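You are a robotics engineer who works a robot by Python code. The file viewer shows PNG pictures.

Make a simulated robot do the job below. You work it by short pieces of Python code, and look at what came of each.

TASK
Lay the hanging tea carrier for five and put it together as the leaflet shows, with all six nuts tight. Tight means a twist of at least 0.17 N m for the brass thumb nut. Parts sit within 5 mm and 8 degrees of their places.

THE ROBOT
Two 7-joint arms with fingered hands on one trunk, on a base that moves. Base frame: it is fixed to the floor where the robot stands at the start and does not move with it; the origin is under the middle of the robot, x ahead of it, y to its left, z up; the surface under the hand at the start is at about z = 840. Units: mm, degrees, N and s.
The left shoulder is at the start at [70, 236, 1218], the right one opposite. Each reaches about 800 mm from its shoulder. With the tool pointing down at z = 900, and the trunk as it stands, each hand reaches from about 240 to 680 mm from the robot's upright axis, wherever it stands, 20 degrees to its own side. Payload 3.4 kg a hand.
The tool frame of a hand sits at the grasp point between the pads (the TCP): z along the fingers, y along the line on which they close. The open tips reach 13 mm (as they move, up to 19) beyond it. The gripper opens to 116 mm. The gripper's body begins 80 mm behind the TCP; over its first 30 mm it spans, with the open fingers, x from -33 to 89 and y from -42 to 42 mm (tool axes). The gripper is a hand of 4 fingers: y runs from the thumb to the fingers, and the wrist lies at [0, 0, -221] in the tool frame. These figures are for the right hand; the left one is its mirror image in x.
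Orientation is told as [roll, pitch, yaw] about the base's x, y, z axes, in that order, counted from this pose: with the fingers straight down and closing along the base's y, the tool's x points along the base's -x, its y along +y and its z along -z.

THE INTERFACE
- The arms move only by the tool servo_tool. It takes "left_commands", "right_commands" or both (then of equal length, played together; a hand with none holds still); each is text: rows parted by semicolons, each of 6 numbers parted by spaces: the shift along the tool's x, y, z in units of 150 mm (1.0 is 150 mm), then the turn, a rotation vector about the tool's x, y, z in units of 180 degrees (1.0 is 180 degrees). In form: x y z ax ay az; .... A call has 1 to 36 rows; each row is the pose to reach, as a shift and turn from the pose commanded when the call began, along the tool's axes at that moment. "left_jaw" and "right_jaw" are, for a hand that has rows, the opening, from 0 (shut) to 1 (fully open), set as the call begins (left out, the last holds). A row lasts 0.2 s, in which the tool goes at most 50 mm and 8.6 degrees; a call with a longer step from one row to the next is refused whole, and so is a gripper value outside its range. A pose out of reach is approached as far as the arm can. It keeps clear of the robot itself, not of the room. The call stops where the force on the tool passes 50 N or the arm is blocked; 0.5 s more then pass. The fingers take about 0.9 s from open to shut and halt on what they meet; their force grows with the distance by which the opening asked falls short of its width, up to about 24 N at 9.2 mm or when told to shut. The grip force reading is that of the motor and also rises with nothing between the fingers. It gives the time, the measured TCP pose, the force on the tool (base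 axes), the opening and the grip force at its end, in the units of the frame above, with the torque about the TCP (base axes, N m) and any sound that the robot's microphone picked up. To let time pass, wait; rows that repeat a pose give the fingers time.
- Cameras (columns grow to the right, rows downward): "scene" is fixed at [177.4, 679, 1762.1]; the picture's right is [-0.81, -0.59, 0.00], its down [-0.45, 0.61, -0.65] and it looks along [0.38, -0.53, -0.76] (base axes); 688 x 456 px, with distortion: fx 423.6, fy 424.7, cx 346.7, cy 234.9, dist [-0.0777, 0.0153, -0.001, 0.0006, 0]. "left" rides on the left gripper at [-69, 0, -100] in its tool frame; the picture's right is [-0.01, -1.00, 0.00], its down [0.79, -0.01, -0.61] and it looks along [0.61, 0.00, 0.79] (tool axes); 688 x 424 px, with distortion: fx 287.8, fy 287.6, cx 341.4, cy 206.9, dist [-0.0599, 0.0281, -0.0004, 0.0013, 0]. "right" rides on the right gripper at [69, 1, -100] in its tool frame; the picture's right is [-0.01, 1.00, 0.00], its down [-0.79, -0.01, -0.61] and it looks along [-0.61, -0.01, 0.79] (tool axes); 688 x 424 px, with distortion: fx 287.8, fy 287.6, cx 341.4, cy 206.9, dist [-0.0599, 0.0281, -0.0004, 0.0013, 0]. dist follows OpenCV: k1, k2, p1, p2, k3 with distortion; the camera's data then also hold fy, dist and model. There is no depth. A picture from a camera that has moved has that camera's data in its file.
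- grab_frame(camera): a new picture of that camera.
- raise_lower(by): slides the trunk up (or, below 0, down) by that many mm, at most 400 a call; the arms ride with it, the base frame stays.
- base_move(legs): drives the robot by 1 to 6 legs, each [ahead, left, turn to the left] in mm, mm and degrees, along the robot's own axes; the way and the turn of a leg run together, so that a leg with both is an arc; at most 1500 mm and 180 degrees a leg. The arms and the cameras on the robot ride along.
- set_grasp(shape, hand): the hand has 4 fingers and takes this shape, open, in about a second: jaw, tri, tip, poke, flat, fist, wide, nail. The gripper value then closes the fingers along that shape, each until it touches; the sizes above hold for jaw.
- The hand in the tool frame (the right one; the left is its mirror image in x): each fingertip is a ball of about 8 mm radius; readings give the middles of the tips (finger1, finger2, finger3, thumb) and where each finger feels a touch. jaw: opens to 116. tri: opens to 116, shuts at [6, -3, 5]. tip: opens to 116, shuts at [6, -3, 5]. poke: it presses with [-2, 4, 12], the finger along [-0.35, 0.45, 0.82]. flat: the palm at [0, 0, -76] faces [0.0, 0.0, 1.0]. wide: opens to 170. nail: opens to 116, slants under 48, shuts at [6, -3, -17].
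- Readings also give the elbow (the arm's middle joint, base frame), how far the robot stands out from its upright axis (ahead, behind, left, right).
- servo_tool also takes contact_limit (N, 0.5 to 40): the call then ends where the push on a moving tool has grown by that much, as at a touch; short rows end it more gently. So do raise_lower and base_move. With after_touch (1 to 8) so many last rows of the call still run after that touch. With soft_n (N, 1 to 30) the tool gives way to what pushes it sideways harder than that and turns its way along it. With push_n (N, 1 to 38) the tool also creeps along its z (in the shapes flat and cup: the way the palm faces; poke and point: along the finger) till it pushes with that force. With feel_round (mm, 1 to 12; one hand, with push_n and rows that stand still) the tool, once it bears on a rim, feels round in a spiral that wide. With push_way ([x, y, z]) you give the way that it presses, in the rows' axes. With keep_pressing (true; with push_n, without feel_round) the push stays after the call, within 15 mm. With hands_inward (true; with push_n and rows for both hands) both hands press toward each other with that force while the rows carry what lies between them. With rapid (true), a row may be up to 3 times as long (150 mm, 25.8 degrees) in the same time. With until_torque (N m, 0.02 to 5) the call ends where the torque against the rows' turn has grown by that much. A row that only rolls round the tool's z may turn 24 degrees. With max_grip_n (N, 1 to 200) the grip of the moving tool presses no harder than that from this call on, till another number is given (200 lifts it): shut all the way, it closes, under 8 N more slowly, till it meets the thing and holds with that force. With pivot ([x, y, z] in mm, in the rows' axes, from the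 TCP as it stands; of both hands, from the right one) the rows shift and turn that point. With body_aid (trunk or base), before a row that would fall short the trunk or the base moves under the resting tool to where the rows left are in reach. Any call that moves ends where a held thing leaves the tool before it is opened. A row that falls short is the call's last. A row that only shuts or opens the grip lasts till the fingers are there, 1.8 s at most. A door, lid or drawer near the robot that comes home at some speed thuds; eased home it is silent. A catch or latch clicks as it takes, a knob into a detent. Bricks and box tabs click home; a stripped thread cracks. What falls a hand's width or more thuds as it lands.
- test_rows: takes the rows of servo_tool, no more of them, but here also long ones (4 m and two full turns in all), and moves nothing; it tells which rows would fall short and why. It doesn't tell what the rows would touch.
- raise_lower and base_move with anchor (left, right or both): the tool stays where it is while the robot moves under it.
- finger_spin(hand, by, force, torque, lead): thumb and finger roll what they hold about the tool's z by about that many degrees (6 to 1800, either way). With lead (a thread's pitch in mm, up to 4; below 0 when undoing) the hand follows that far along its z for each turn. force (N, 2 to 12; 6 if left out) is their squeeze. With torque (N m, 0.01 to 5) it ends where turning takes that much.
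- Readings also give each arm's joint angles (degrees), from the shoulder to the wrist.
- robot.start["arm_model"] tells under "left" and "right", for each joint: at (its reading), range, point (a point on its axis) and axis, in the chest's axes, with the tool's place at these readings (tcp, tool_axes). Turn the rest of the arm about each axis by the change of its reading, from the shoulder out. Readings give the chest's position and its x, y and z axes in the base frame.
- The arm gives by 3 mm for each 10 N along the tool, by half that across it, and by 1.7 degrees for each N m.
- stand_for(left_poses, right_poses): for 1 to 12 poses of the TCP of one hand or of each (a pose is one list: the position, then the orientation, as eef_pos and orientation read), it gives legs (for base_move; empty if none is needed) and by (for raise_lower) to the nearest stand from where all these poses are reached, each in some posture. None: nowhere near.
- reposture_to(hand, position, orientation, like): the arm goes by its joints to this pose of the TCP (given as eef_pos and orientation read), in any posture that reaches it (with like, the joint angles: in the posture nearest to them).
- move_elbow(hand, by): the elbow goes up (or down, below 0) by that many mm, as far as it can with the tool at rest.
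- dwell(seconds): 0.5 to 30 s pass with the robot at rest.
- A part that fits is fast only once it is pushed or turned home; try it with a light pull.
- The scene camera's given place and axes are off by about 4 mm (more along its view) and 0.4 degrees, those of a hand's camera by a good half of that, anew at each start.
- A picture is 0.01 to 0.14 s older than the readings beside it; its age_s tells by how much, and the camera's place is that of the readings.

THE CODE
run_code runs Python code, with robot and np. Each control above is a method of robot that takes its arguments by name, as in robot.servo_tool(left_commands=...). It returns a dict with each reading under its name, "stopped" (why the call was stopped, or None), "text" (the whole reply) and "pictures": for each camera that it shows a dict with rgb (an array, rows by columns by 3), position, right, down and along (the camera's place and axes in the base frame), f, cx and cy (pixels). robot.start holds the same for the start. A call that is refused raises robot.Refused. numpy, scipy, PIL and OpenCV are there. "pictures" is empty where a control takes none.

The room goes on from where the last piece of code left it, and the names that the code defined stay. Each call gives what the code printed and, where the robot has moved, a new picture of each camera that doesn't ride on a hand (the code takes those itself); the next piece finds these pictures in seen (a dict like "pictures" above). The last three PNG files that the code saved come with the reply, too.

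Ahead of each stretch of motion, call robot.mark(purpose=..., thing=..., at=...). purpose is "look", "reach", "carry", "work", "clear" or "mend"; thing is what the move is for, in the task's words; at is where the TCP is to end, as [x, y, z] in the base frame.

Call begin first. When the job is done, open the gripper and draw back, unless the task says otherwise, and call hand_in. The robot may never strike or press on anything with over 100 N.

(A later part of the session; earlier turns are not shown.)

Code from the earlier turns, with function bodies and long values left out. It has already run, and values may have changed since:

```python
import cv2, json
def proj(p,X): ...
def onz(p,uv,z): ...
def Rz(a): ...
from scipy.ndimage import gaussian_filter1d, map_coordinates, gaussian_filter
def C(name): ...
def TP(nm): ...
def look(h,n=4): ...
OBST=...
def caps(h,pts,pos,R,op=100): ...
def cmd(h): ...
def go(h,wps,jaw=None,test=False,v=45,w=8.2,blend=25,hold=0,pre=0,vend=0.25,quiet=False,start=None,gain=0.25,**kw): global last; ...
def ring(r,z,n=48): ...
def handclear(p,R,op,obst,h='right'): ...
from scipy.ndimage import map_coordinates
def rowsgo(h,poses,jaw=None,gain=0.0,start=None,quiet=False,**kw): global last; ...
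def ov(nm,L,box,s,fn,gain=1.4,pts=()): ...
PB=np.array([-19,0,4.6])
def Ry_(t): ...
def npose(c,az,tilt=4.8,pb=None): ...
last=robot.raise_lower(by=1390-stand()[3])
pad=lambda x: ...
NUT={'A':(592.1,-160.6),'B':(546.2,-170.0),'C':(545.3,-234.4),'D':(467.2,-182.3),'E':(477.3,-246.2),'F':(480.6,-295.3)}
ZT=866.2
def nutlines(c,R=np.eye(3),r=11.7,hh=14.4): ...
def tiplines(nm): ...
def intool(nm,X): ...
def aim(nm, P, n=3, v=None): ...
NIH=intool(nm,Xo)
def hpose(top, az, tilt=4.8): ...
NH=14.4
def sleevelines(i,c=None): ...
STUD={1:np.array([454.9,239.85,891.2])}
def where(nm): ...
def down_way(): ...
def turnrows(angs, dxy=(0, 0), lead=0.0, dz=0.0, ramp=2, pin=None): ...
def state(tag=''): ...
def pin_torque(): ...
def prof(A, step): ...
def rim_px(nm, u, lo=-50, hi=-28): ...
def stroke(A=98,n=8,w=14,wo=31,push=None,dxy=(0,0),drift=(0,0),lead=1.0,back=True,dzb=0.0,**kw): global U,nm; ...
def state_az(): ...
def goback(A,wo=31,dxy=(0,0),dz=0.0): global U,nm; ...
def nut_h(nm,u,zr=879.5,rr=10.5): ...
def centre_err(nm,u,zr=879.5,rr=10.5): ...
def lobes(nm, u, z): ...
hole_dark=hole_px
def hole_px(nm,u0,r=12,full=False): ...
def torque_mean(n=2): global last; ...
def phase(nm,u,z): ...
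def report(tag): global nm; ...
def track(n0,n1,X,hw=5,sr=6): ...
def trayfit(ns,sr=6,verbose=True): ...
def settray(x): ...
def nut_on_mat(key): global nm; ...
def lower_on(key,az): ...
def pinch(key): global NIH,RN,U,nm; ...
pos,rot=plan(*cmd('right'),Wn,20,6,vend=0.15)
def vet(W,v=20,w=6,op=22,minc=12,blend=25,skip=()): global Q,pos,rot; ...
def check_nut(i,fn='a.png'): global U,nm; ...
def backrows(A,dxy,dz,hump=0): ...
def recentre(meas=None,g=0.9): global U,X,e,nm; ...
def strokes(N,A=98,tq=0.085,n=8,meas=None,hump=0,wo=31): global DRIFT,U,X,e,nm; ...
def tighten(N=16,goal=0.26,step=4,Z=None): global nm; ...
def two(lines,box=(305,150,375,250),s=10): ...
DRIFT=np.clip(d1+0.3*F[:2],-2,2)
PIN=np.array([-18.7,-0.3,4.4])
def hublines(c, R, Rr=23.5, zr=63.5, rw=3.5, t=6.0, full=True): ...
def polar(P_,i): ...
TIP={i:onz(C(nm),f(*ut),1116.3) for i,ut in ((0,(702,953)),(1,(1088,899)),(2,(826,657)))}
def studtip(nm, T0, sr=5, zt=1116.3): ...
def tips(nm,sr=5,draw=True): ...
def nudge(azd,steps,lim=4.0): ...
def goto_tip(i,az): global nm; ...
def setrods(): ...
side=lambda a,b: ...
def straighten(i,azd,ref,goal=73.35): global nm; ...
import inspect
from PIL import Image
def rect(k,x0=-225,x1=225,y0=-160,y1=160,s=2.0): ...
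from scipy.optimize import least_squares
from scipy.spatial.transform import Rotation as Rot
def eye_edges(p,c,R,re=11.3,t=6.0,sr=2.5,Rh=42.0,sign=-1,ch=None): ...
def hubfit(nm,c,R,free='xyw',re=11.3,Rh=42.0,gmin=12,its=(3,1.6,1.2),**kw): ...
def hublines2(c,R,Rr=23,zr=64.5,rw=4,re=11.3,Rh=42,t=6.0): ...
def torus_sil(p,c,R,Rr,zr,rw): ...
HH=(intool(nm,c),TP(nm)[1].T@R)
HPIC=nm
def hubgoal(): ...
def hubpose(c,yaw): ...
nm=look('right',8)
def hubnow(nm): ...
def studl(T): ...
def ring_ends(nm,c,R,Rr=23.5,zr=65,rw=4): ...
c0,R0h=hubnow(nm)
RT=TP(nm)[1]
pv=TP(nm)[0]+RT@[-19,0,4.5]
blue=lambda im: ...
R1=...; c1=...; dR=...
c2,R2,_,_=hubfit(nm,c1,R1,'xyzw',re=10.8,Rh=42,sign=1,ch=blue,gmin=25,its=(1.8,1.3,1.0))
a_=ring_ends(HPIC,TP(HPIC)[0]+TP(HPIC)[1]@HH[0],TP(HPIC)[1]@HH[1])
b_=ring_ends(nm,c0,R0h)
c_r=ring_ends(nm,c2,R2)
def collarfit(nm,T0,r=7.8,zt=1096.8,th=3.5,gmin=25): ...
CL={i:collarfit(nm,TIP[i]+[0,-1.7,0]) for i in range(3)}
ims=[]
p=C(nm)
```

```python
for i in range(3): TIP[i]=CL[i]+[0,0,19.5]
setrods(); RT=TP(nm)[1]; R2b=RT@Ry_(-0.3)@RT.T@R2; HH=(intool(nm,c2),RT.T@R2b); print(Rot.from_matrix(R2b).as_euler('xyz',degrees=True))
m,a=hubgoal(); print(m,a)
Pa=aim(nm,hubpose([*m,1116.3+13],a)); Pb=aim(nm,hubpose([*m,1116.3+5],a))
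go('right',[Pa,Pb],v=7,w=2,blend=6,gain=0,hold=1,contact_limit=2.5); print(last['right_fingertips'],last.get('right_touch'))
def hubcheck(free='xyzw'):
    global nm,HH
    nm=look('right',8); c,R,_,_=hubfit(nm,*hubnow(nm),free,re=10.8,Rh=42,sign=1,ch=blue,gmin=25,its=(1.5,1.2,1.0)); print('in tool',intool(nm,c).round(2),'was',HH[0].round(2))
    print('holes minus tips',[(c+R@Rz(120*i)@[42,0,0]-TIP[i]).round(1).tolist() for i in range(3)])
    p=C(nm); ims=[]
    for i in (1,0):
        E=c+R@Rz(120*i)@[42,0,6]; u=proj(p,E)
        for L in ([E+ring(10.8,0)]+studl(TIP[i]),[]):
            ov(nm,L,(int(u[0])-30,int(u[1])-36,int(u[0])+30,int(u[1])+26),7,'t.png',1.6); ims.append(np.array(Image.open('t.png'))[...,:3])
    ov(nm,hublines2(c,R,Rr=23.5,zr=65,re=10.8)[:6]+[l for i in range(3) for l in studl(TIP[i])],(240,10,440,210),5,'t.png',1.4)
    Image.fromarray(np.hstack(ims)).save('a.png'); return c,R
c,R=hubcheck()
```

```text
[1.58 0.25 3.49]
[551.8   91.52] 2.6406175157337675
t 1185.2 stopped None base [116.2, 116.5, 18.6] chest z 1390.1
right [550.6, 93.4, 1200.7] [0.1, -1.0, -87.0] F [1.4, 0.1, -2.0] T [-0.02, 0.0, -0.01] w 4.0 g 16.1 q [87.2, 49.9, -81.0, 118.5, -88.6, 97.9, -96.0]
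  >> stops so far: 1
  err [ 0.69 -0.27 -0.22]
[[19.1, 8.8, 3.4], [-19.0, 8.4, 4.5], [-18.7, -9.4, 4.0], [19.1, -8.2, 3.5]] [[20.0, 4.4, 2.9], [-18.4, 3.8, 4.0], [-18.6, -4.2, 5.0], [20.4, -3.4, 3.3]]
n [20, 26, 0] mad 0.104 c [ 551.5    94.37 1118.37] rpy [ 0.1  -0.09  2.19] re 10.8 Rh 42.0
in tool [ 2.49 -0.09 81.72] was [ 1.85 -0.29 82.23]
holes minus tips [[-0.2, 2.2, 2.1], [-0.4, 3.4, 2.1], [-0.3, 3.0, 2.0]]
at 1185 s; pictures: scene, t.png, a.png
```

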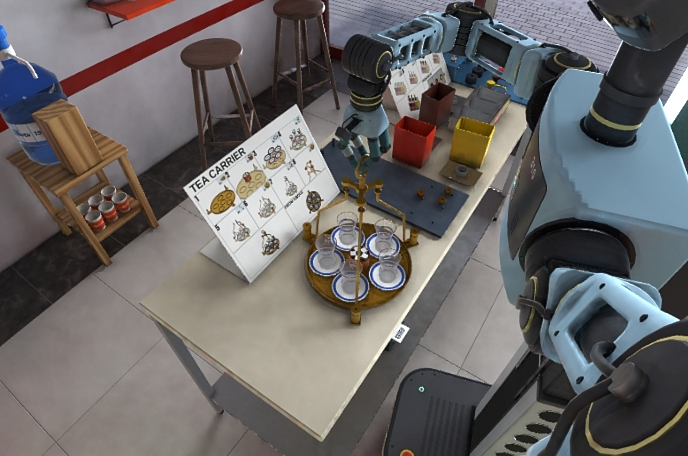

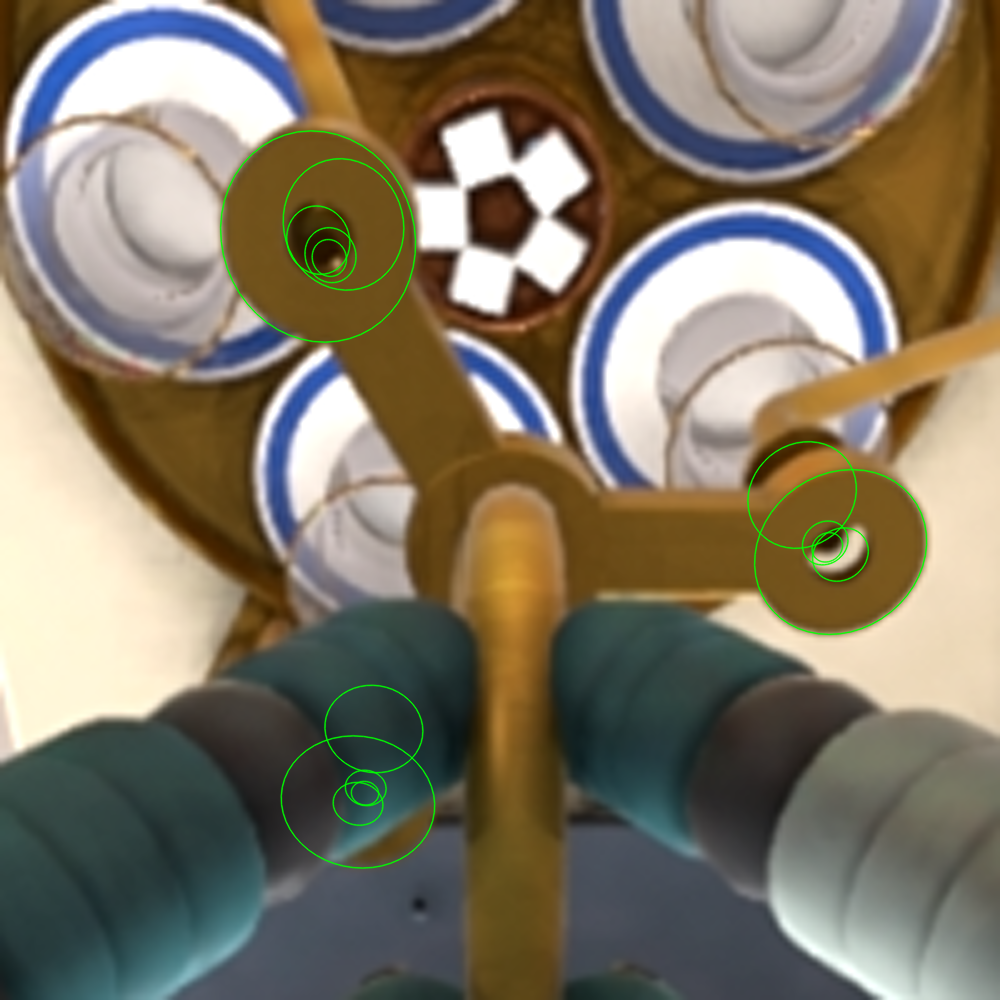

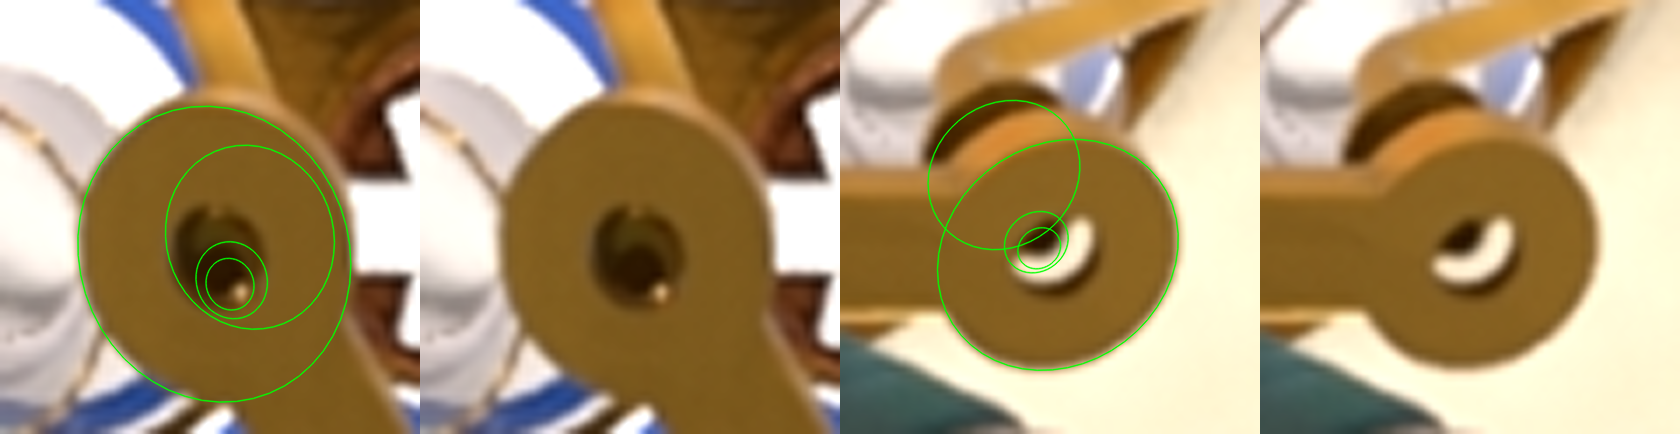

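```python
prev='R%d'%(int(nm[1:])-1); print(prev,nm)
def ortho(k,c,z,hw=22,s=10):
    p=C(k); X,Y=np.meshgrid(np.arange(-hw,hw,1/s),np.arange(hw,-hw,-1/s)); P_=np.stack([c[0]+X,c[1]+Y,0*X+z],-1); u=proj(p,P_.reshape(-1,3)).reshape(*X.shape,2).astype(np.float32)
    im=cv2.remap(np.clip(p.get('flt',p['rgb'])*1.6,0,255).astype(np.float32),u[...,0],u[...,1],cv2.INTER_CUBIC); im=np.clip(im,0,255).astype(np.uint8)
    for g in range(0,2*hw*s,5*s*2): pass
    cv2.line(im,(hw*s,0),(hw*s,2*hw*s),(0,255,0),1); cv2.line(im,(0,hw*s),(2*hw*s,hw*s),(0,255,0),1); return im
def circ(im,r,s=10,d=(0,0),col=(255,0,0)): h=im.shape[0]//2; cv2.circle(im,(int(h+d[0]*s),int(h-d[1]*s)),int(r*s),col,1); return im
row1=[circ(ortho(k,TIP[0],1096.8),7.7) for k in (prev,nm)]+[ortho(k,TIP[1]+[-10,16,0],1062) for k in (prev,nm)]
def g(im): return np.clip((im/255.)**0.6*255,0,255).astype(np.uint8)
row2=[circ(circ(g(ortho(k,TIP[i],1116.3,hw=10,s=22)),2,22),3,22) for i in (0,1) for k in (prev,nm)]
Image.fromarray(np.vstack([np.hstack(row1),np.hstack(row2)])).save('a.png')
```

```text
R306 R307
at 1185 s; pictures: a.png
```

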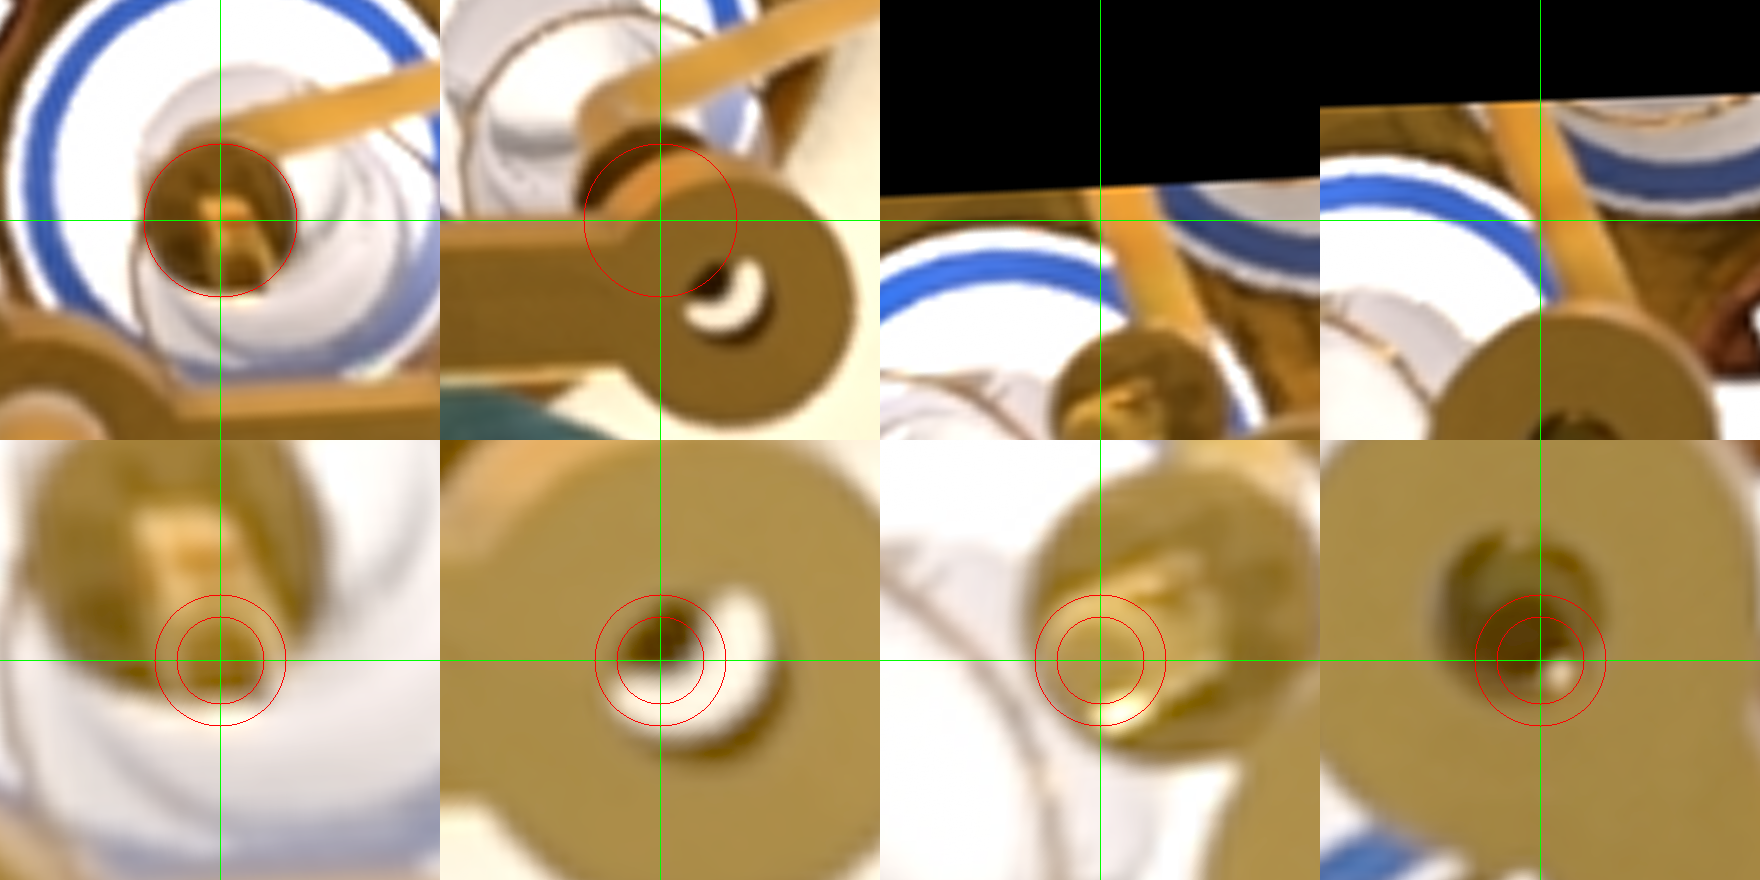

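```python
for i in range(3): TIP[i]=TIP[i]+[-0.6,1.85,0]
HH=(intool(nm,c),TP(nm)[1].T@R); m,a=hubgoal()
Pa=aim(nm,hubpose([*m,c[2]-0.5],a)); rows=[Pa,Pa]+[(Pa[0]-[0,0,z_],Pa[1]) for z_ in (1.2,2.4,3.6,4.8,6,7.5,9)]
rowsgo('right',rows+rows[-1:],contact_limit=3.0); print(last['right_fingertips'],last.get('right_touch'))
c,R=hubcheck()
```

```text
t 1187.4 stopped None base [116.2, 116.5, 18.6] chest z 1390.1
right [551.7, 91.7, 1191.8] [0.0, -1.1, -86.6] F [-0.6, 0.2, -3.6] T [-0.02, -0.01, -0.01] w 4.0 g 16.3 q [86.4, 50.4, -81.5, 118.6, -89.6, 97.1, -96.8]
  >> stops so far: 1
  err [ 1.96 -1.12  0.38]
[[19.1, 8.8, 3.4], [-19.0, 8.4, 4.5], [-18.7, -9.4, 4.0], [19.1, -8.2, 3.5]] [[21.2, 3.9, 2.9], [-18.0, 3.8, 4.3], [-18.3, -4.0, 5.3], [20.4, -2.5, 3.0]]
n [21, 25, 0] mad 0.078 c [ 552.37   92.68 1110.13] rpy [0.02 0.01 2.57] re 10.8 Rh 42.0
in tool [ 2.65 -0.04 81.59] was [ 2.49 -0.09 81.72]
holes minus tips [[1.3, -1.1, -6.2], [0.9, -0.3, -6.2], [1.4, -0.7, -6.2]]
at 1187 s; pictures: scene, t.png, a.png
```

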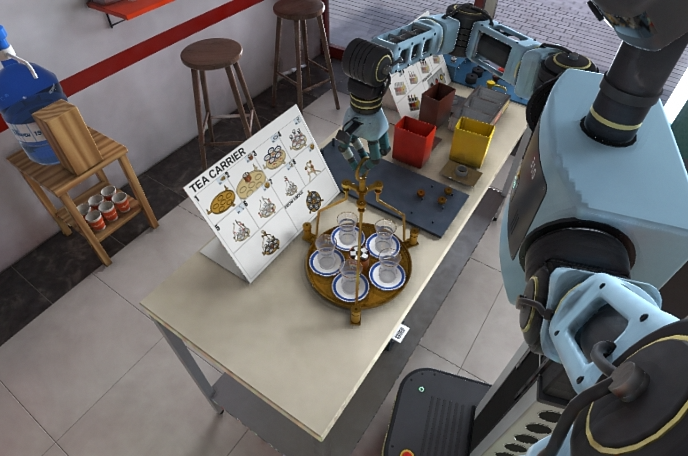

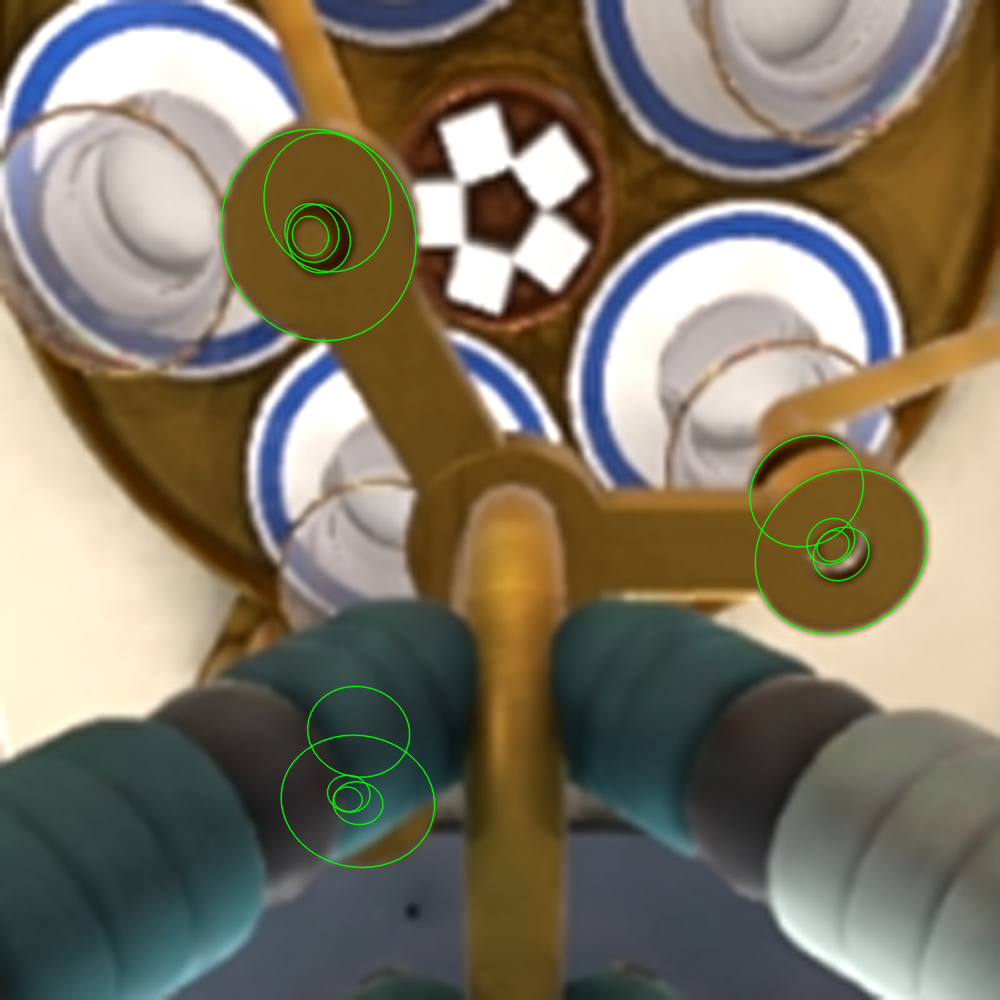

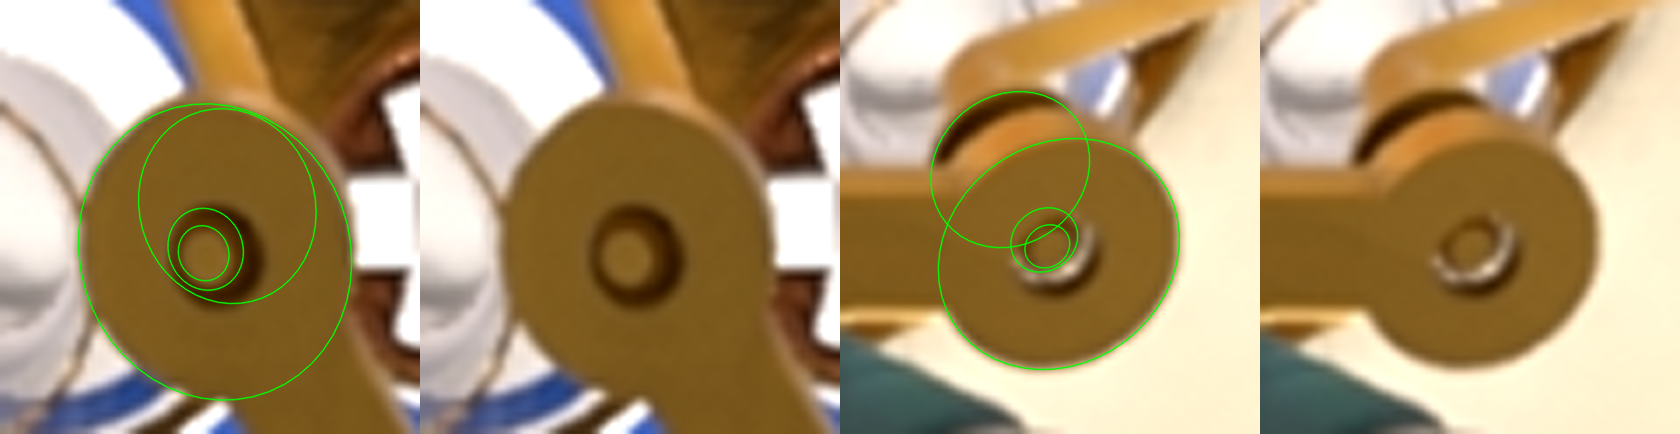

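```python
pc,Rc=cmd('right'); rows=[(pc+np.array([-0.7,0.4,0])*min(1,z_/4)-[0,0,z_],Rc) for z_ in (2.5,5,7.5,10,11.5,12.5,13.3,14,14.7,15.4,16,16.6)]
rowsgo('right',rows+rows[-1:],contact_limit=2.6); print(last['right_fingertips'],last.get('right_touch'),last.get('sound'))
c,R=hubcheck()
```

```text
t 1189.6 stopped stopped in row 8 (right hand): the force on the tool changed by as much as was asked; the commanded pose now lies on the row's line, as far along as the tool got base [116.2, 116.5, 18.6] chest z 1390.0
right [550.0, 92.3, 1180.5] [0.0, -1.2, -86.6] F [0.3, 0.5, -1.4] T [-0.03, 0.0, -0.02] w 4.0 g 16.0 q [85.1, 50.2, -82.4, 118.9, -91.2, 95.9, -96.5]
  >> stops so far: 1
  err [0. 0. 0.]
[[19.1, 8.8, 3.4], [-19.0, 8.4, 4.5], [-18.7, -9.4, 4.0], [18.4, -8.0, 3.9]] [[18.8, 3.7, 3.1], [-18.4, 3.4, 3.7], [-18.2, -4.3, 3.9], [20.8, -3.2, 2.8]] None
n [21, 27, 1] mad 0.164 c [ 551.11   93.1  1098.24] rpy [-0.09  0.03  2.98] re 10.8 Rh 42.0
in tool [ 2.12  0.04 81.66] was [ 2.49 -0.09 81.72]
holes minus tips [[-0.0, -0.4, -18.1], [-0.6, -0.0, -18.1], [0.4, -0.4, -18.0]]
at 1190 s; pictures: scene, t.png, a.png
```

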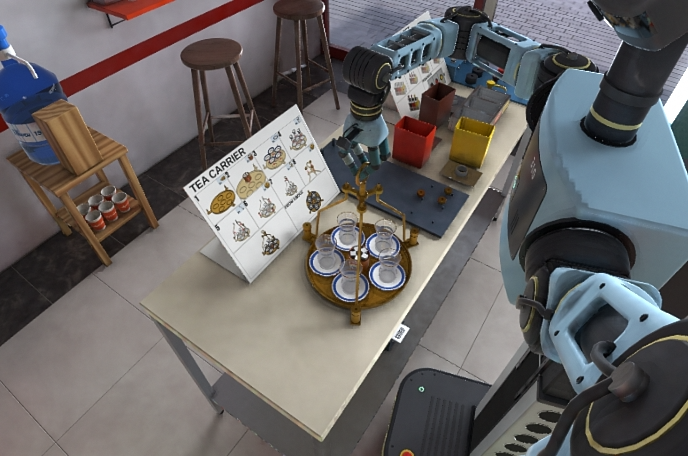

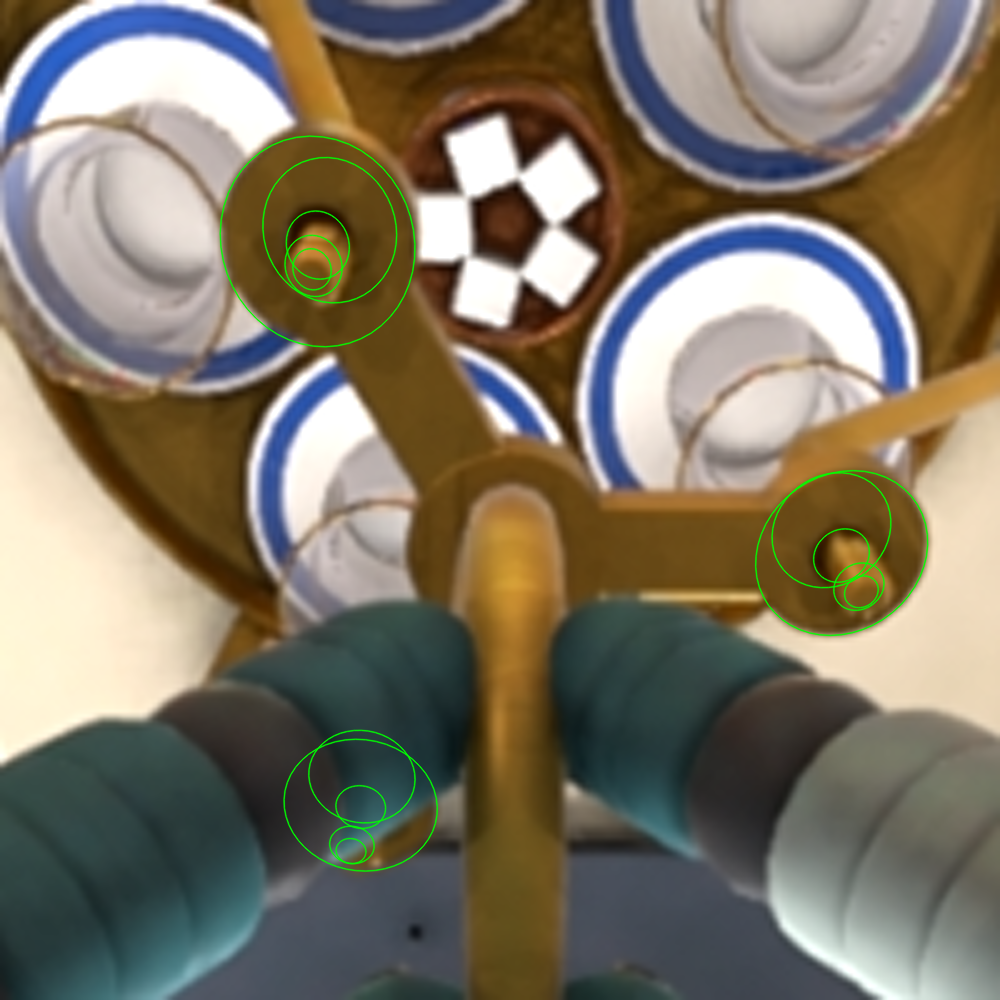

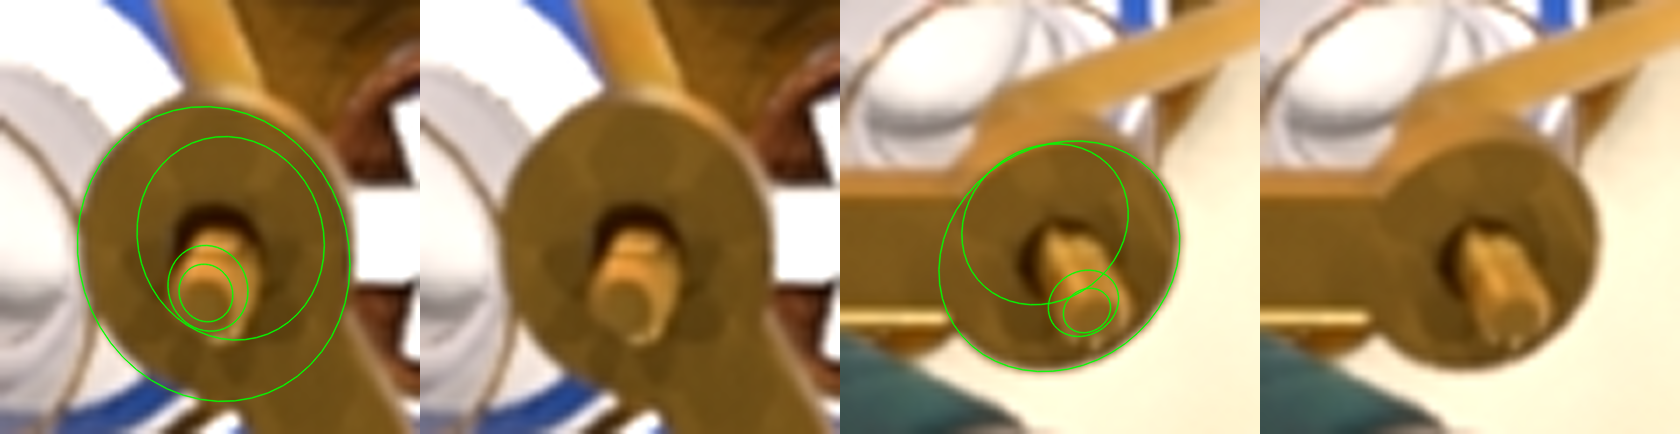

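```python
pc,Rc=cmd('right'); robot.mark(purpose='clear',thing='hub with ring',at=(pc+[0,0,38]).round().tolist())
rowsgo('right',[(pc,Rc)]*2+[(pc+[0,0,z_],Rc) for z_ in (4,14,28,38,38)],jaw=33)
nm=look('right',8); c,R,_,_=hubfit(nm,c,Rz(2.7),'xyzw',re=10.8,Rh=42,sign=1,ch=blue,gmin=25,its=(2,1.3,1.0)); HUB=(c,R)
ov(nm,hublines2(c,R,Rr=23.5,zr=65,re=10.8)[1:6:2],(270,20,420,180),7,'a.png',1.5)
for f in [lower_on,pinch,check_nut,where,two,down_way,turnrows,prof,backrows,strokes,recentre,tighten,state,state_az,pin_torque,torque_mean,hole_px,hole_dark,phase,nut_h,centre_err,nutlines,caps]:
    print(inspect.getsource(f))
```

```text
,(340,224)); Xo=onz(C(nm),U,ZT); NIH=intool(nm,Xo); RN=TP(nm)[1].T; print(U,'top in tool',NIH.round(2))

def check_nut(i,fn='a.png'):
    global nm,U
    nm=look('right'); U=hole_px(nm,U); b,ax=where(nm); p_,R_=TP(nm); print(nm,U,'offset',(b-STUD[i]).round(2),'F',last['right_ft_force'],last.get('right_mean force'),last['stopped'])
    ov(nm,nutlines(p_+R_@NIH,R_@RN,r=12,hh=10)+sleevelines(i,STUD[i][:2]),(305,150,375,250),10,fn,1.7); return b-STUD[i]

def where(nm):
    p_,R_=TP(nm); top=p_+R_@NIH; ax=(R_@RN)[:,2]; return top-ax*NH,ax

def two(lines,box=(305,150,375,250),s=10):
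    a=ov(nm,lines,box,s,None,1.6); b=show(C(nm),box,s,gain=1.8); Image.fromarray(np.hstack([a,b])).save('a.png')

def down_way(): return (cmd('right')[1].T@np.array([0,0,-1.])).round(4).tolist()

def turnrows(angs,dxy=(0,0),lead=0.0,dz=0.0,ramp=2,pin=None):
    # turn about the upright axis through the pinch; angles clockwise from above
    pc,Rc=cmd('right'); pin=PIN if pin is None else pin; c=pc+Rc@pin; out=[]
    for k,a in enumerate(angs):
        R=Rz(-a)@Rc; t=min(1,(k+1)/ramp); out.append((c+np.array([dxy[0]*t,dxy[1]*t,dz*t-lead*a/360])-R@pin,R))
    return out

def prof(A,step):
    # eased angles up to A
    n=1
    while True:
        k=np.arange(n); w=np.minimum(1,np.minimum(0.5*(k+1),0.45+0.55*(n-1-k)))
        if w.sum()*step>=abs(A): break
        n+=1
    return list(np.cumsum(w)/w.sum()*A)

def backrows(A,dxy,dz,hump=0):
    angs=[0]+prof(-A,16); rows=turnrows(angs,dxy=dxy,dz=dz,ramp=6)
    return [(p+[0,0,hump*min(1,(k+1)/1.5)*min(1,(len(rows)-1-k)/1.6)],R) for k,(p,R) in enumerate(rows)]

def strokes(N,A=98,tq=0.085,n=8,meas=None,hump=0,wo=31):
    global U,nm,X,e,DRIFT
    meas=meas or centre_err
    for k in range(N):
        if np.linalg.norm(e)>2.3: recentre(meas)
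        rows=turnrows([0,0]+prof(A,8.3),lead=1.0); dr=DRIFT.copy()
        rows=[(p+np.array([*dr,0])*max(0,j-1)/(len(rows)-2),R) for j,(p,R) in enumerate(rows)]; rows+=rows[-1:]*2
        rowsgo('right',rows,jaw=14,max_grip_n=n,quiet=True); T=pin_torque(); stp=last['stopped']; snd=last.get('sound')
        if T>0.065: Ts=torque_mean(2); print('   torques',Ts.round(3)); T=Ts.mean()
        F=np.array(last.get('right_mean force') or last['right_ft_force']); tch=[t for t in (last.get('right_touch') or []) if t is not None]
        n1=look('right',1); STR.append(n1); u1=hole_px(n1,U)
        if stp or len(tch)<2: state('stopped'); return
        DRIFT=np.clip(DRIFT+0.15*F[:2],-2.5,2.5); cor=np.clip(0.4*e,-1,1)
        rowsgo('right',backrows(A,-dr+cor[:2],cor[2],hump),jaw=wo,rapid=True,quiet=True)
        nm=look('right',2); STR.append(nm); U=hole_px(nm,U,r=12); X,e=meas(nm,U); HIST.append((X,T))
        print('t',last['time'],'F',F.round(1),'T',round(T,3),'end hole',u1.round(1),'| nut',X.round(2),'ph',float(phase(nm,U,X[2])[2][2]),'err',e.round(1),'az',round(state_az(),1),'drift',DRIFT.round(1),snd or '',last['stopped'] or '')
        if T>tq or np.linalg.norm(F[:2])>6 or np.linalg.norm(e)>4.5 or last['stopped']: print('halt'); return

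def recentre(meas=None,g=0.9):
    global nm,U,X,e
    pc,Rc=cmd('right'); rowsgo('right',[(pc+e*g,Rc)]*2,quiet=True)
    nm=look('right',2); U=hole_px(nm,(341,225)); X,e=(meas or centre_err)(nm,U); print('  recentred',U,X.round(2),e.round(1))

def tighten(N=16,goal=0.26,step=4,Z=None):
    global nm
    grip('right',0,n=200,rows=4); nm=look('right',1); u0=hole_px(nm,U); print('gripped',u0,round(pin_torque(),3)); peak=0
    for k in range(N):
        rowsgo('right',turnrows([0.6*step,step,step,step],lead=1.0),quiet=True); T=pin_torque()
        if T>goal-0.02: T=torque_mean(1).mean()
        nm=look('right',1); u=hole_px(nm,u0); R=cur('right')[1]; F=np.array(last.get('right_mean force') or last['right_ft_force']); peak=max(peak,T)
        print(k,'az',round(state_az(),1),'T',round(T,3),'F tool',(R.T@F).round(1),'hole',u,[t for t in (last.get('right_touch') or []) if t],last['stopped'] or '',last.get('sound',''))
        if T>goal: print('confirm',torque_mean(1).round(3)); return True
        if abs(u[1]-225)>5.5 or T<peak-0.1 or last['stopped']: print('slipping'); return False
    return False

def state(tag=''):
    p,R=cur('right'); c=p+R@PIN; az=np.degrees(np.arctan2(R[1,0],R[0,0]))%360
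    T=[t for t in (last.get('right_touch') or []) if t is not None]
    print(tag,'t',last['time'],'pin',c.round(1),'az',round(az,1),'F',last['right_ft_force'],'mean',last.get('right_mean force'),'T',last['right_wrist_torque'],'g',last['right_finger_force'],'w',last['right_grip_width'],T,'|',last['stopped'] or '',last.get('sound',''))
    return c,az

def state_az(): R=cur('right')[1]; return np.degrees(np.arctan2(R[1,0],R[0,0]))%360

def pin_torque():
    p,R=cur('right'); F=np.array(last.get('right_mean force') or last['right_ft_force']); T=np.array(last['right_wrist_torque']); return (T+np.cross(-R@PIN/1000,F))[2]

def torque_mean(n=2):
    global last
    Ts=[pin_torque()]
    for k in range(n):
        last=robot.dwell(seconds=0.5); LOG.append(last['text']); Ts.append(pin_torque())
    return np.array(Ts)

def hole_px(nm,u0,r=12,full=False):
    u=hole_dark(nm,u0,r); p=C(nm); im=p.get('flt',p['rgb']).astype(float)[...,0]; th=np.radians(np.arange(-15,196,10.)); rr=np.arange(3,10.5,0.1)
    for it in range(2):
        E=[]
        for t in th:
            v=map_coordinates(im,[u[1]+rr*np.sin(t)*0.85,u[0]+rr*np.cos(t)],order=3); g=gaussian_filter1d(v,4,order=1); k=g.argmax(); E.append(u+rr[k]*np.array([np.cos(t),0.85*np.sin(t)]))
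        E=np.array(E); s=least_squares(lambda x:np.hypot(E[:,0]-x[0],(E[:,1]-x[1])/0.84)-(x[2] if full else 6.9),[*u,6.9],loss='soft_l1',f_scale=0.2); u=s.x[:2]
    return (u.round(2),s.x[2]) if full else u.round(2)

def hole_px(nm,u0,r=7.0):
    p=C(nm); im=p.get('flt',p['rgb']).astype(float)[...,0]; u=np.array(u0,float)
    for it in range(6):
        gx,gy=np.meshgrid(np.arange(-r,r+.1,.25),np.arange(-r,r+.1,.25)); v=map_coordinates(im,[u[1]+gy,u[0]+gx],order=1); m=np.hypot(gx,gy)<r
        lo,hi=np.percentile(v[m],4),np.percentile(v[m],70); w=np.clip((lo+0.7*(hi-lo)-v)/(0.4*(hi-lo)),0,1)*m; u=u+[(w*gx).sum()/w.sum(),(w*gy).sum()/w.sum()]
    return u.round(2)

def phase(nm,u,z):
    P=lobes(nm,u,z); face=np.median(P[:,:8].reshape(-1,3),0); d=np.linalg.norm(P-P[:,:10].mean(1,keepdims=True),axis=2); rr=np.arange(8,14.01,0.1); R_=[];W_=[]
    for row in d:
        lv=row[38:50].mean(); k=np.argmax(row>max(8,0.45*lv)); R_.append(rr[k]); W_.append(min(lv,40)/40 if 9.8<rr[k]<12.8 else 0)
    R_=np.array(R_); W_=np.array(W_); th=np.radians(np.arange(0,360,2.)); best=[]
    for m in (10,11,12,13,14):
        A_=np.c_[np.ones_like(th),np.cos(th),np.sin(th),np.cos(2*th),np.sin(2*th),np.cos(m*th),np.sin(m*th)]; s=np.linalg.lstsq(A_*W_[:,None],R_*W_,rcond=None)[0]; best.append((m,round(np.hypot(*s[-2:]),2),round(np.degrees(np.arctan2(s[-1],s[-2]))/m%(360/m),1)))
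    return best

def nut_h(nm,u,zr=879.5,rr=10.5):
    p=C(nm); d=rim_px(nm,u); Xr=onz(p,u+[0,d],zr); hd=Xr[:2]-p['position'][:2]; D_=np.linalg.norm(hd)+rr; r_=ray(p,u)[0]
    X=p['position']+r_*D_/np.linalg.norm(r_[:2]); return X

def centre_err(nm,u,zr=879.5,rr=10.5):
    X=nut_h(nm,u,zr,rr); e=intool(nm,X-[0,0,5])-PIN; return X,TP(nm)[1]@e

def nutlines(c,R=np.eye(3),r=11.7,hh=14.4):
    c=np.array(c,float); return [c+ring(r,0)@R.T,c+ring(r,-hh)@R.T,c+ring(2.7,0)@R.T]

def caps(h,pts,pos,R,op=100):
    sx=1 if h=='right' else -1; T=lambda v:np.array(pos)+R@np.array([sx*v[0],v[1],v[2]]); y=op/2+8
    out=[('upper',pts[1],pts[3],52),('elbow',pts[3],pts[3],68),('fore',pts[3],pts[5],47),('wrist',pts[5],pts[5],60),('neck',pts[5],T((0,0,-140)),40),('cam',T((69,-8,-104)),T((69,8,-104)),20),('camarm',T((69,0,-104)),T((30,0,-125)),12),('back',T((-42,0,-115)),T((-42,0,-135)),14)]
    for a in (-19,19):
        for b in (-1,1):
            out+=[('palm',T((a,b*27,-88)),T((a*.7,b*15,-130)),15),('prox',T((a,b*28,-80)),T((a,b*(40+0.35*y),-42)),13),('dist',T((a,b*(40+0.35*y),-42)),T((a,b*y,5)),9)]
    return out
at 1192 s; pictures: scene, a.png
```

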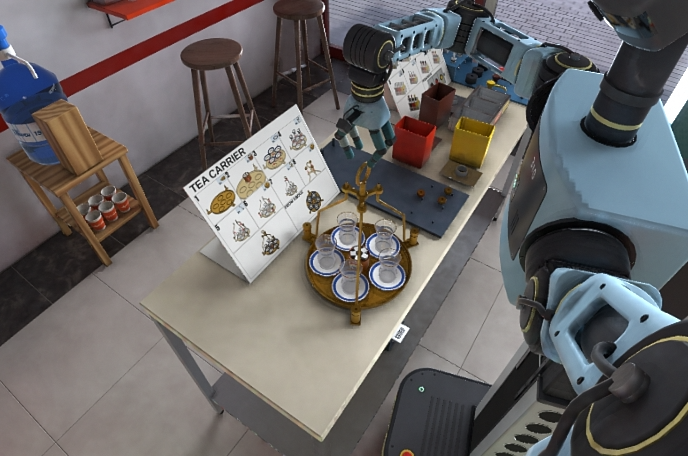

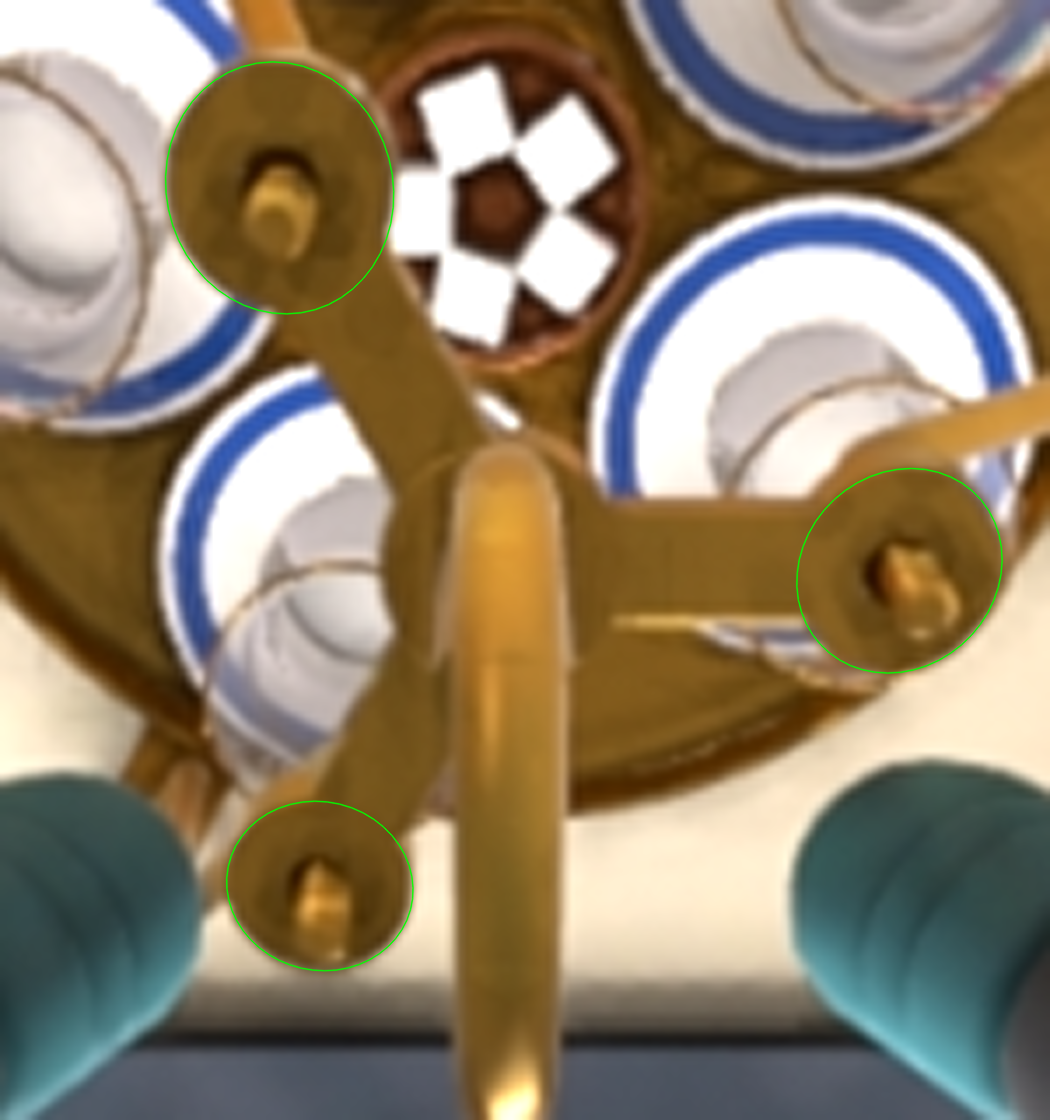

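```python
print(HUB[0].round(2),Rot.from_matrix(HUB[1]).as_euler('xyz',degrees=True).round(2),last['right_eef_pos'],last['right_joint angles'])
print(NUT,PB,PIN,NIH,NH,ZT,STUD,DRIFT)
def hubobst(c,R):
    th=np.linspace(0,2*np.pi,72,endpoint=False); ph=np.linspace(0,2*np.pi,10,endpoint=False); TH,PH=np.meshgrid(th,ph)
    rg=np.stack([4.1*np.sin(PH),(24+4.1*np.cos(PH))*np.cos(TH),65.5+(24+4.1*np.cos(PH))*np.sin(TH)],-1).reshape(-1,3)
    st=np.vstack([ring(7,z_)[::4] for z_ in range(6,42,3)]); pl=np.vstack([Rz(120*k)@[r_,s_,6] for k in range(3) for r_ in range(0,53,3) for s_ in (-6,0,6)]+[Rz(120*k)@[42,0,6]+ring(11,0)[::4] for k in range(3)])
    return c+np.vstack([rg,st])@R.T,c+pl@R.T
OBST['hub'],OBST['plate']=hubobst(*HUB)
EYE={i:HUB[0]+HUB[1]@Rz(120*i)@[42,0,6] for i in range(3)}; print(EYE)
for i in range(3):
    print('nut',i)
    for az in np.arange(-60,81,10)+120*i+2.5:
        o=[]
        for zt in (6+14.4+8,6+14.4):
            for op in (20,31):
                p_,R_=npose([*EYE[i][:2],HUB[0][2]+zt-5],az,pb=PIN); r_=handclear(p_,R_,op,{'hub':OBST['hub']})[0]; o.append((r_[0],r_[2]))
        print('  ',az,o)
```

```text
[ 550.1    92.92 1097.58] [0.   0.   2.68] [549.2, 93.3, 1218.3] [88.5, 49.7, -79.1, 118.3, -86.5, 100.0, -96.2]
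{'A': (np.float64(593.1003989522692), np.float64(-161.19643541927118)), 'B': (np.float64(545.383080804167), np.float64(-169.63860861389554)), 'C': (545.3, -234.4), 'D': (467.96, -182.5), 'E': (477.3, -246.2), 'F': (480.6, -295.3)} [-19.    0.    4.6] [-18.7  -0.3   4.4] [-17.95   0.93  -1.61] 14.4 866.2 {1: array([454.9 , 239.85, 891.2 ]), 0: array([721.72,  95.6 , 891.2 ]), 2: array([466.17, -59.65, 891.2 ])} [-1.01 -0.47]
{0: array([ 592.05,   94.89, 1103.58]), 1: array([ 527.42,  128.28, 1103.58]), 2: array([ 530.82,   55.61, 1103.58])}
nut 0
   -57.5 [(-12, 'prox'), (-12, 'prox'), (-12, 'prox'), (-12, 'prox')]
   -47.5 [(-11, 'prox'), (-12, 'prox'), (-12, 'prox'), (-12, 'prox')]
   -37.5 [(-4, 'prox'), (-4, 'prox'), (-4, 'prox'), (-4, 'prox')]
   -27.5 [(3, 'prox'), (3, 'prox'), (2, 'prox'), (2, 'prox')]
   -17.5 [(11, 'prox'), (11, 'prox'), (9, 'prox'), (9, 'prox')]
   -7.5 [(17, 'prox'), (18, 'prox'), (16, 'prox'), (16, 'prox')]
   2.5 [(24, 'prox'), (24, 'prox'), (22, 'prox'), (22, 'prox')]
   12.5 [(17, 'prox'), (18, 'prox'), (16, 'prox'), (16, 'prox')]
   22.5 [(11, 'prox'), (11, 'prox'), (9, 'prox'), (9, 'prox')]
   32.5 [(3, 'prox'), (3, 'prox'), (2, 'prox'), (2, 'prox')]
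   42.5 [(-4, 'prox'), (-4, 'prox'), (-4, 'prox'), (-4, 'prox')]
   52.5 [(-11, 'prox'), (-12, 'prox'), (-11, 'prox'), (-12, 'prox')]
   62.5 [(-12, 'prox'), (-12, 'prox'), (-12, 'prox'), (-12, 'prox')]
   72.5 [(-12, 'prox'), (-12, 'prox'), (-8, 'prox'), (-9, 'prox')]
   82.5 [(-11, 'prox'), (-12, 'prox'), (-9, 'prox'), (-9, 'prox')]
nut 1
   62.5 [(-8, 'prox'), (-7, 'prox'), (-11, 'prox'), (-11, 'prox')]
   72.5 [(-3, 'prox'), (-3, 'prox'), (-6, 'prox'), (-6, 'prox')]
   82.5 [(0, 'prox'), (1, 'prox'), (-2, 'prox'), (-2, 'prox')]
   92.5 [(4, 'prox'), (5, 'prox'), (1, 'prox'), (1, 'prox')]
   102.5 [(8, 'prox'), (9, 'prox'), (5, 'prox'), (6, 'prox')]
   112.5 [(12, 'prox'), (13, 'prox'), (9, 'prox'), (10, 'prox')]
   122.5 [(17, 'prox'), (17, 'prox'), (13, 'prox'), (14, 'prox')]
   132.5 [(21, 'prox'), (21, 'prox'), (17, 'prox'), (18, 'prox')]
   142.5 [(20, 'prox'), (20, 'prox'), (18, 'prox'), (18, 'prox')]
   152.5 [(15, 'prox'), (15, 'prox'), (13, 'prox'), (13, 'prox')]
   162.5 [(10, 'prox'), (10, 'prox'), (8, 'prox'), (8, 'prox')]
   172.5 [(4, 'prox'), (4, 'prox'), (3, 'prox'), (3, 'prox')]
   182.5 [(-1, 'prox'), (-1, 'prox'), (-2, 'prox'), (-2, 'prox')]
   192.5 [(-7, 'prox'), (-8, 'prox'), (-7, 'prox'), (-7, 'prox')]
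   202.5 [(-12, 'prox'), (-12, 'prox'), (-12, 'prox'), (-12, 'prox')]
nut 2
   182.5 [(-1, 'prox'), (-2, 'prox'), (-2, 'prox'), (-2, 'prox')]
   192.5 [(4, 'prox'), (4, 'prox'), (2, 'prox'), (3, 'prox')]
   202.5 [(10, 'prox'), (10, 'prox'), (8, 'prox'), (8, 'prox')]
   212.5 [(15, 'prox'), (15, 'prox'), (13, 'prox'), (13, 'prox')]
   222.5 [(20, 'prox'), (21, 'prox'), (18, 'prox'), (18, 'prox')]
   232.5 [(20, 'prox'), (21, 'prox'), (17, 'prox'), (17, 'prox')]
   242.5 [(16, 'prox'), (17, 'prox'), (13, 'prox'), (14, 'prox')]
   252.5 [(12, 'prox'), (13, 'prox'), (9, 'prox'), (9, 'prox')]
   262.5 [(8, 'prox'), (9, 'prox'), (5, 'prox'), (5, 'prox')]
   272.5 [(4, 'prox'), (5, 'prox'), (1, 'prox'), (1, 'prox')]
   282.5 [(0, 'prox'), (0, 'prox'), (-2, 'prox'), (-2, 'prox')]
   292.5 [(-4, 'prox'), (-3, 'prox'), (-7, 'prox'), (-6, 'prox')]
   302.5 [(-8, 'prox'), (-7, 'prox'), (-11, 'prox'), (-11, 'prox')]
   312.5 [(-12, 'prox'), (-12, 'prox'), (-12, 'prox'), (-12, 'prox')]
   322.5 [(-12, 'prox'), (-12, 'prox'), (-12, 'prox'), (-12, 'prox')]
at 1192 s; pictures: none, as the robot has not moved
```

```python
p=C(nm); pT,RT=TP(nm)
def T_(v): return pT+RT@np.array(v,float)
L=[]; op=33
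for n_,a_,b_,r_ in caps('right',np.zeros((7,3)),pT,RT,op):
    if n_ in('prox','dist'):
        t=np.linspace(0,1,20)[:,None]; K=a_+(b_-a_)*t; N=np.cross(b_-a_,K-p['position']); N/=np.linalg.norm(N,axis=1)[:,None]; L+=[K+r_*N,K-r_*N]
G=[np.array([T_((-19,y_,z_)) for y_ in np.linspace(-90,90,40)]) for z_ in (0,-20,-40,-60,-76)]
ov(nm,L+G,(0,0,688,424),2.5,'a.png',1.5)
# the rear pair, drawn flat in the plane x=-19
Y,Z=np.meshgrid(np.arange(-90,90,1/6),np.arange(-100,20,1/6)); P_=pT+np.stack([0*Y-19,Y,Z],-1)@RT.T; u=proj(p,P_.reshape(-1,3)).reshape(*Y.shape,2).astype(np.float32)
im=cv2.remap(np.clip(p['flt']*1.5,0,255).astype(np.uint8),u[...,0],u[...,1],cv2.INTER_CUBIC)
for y_ in range(-80,90,20): cv2.line(im,((y_+90)*6,0),((y_+90)*6,720),(255,255,0),1); cv2.putText(im,str(y_),((y_+90)*6+2,710),0,0.5,(255,0,0),1)
for z_ in range(-80,20,20): cv2.line(im,(0,(z_+100)*6),(1080,(z_+100)*6),(255,255,0),1); cv2.putText(im,str(z_),(2,(z_+100)*6-2),0,0.5,(255,0,0),1)
Image.fromarray(im).save('b.png')
```

```text
at 1192 s; pictures: a.png, b.png
```

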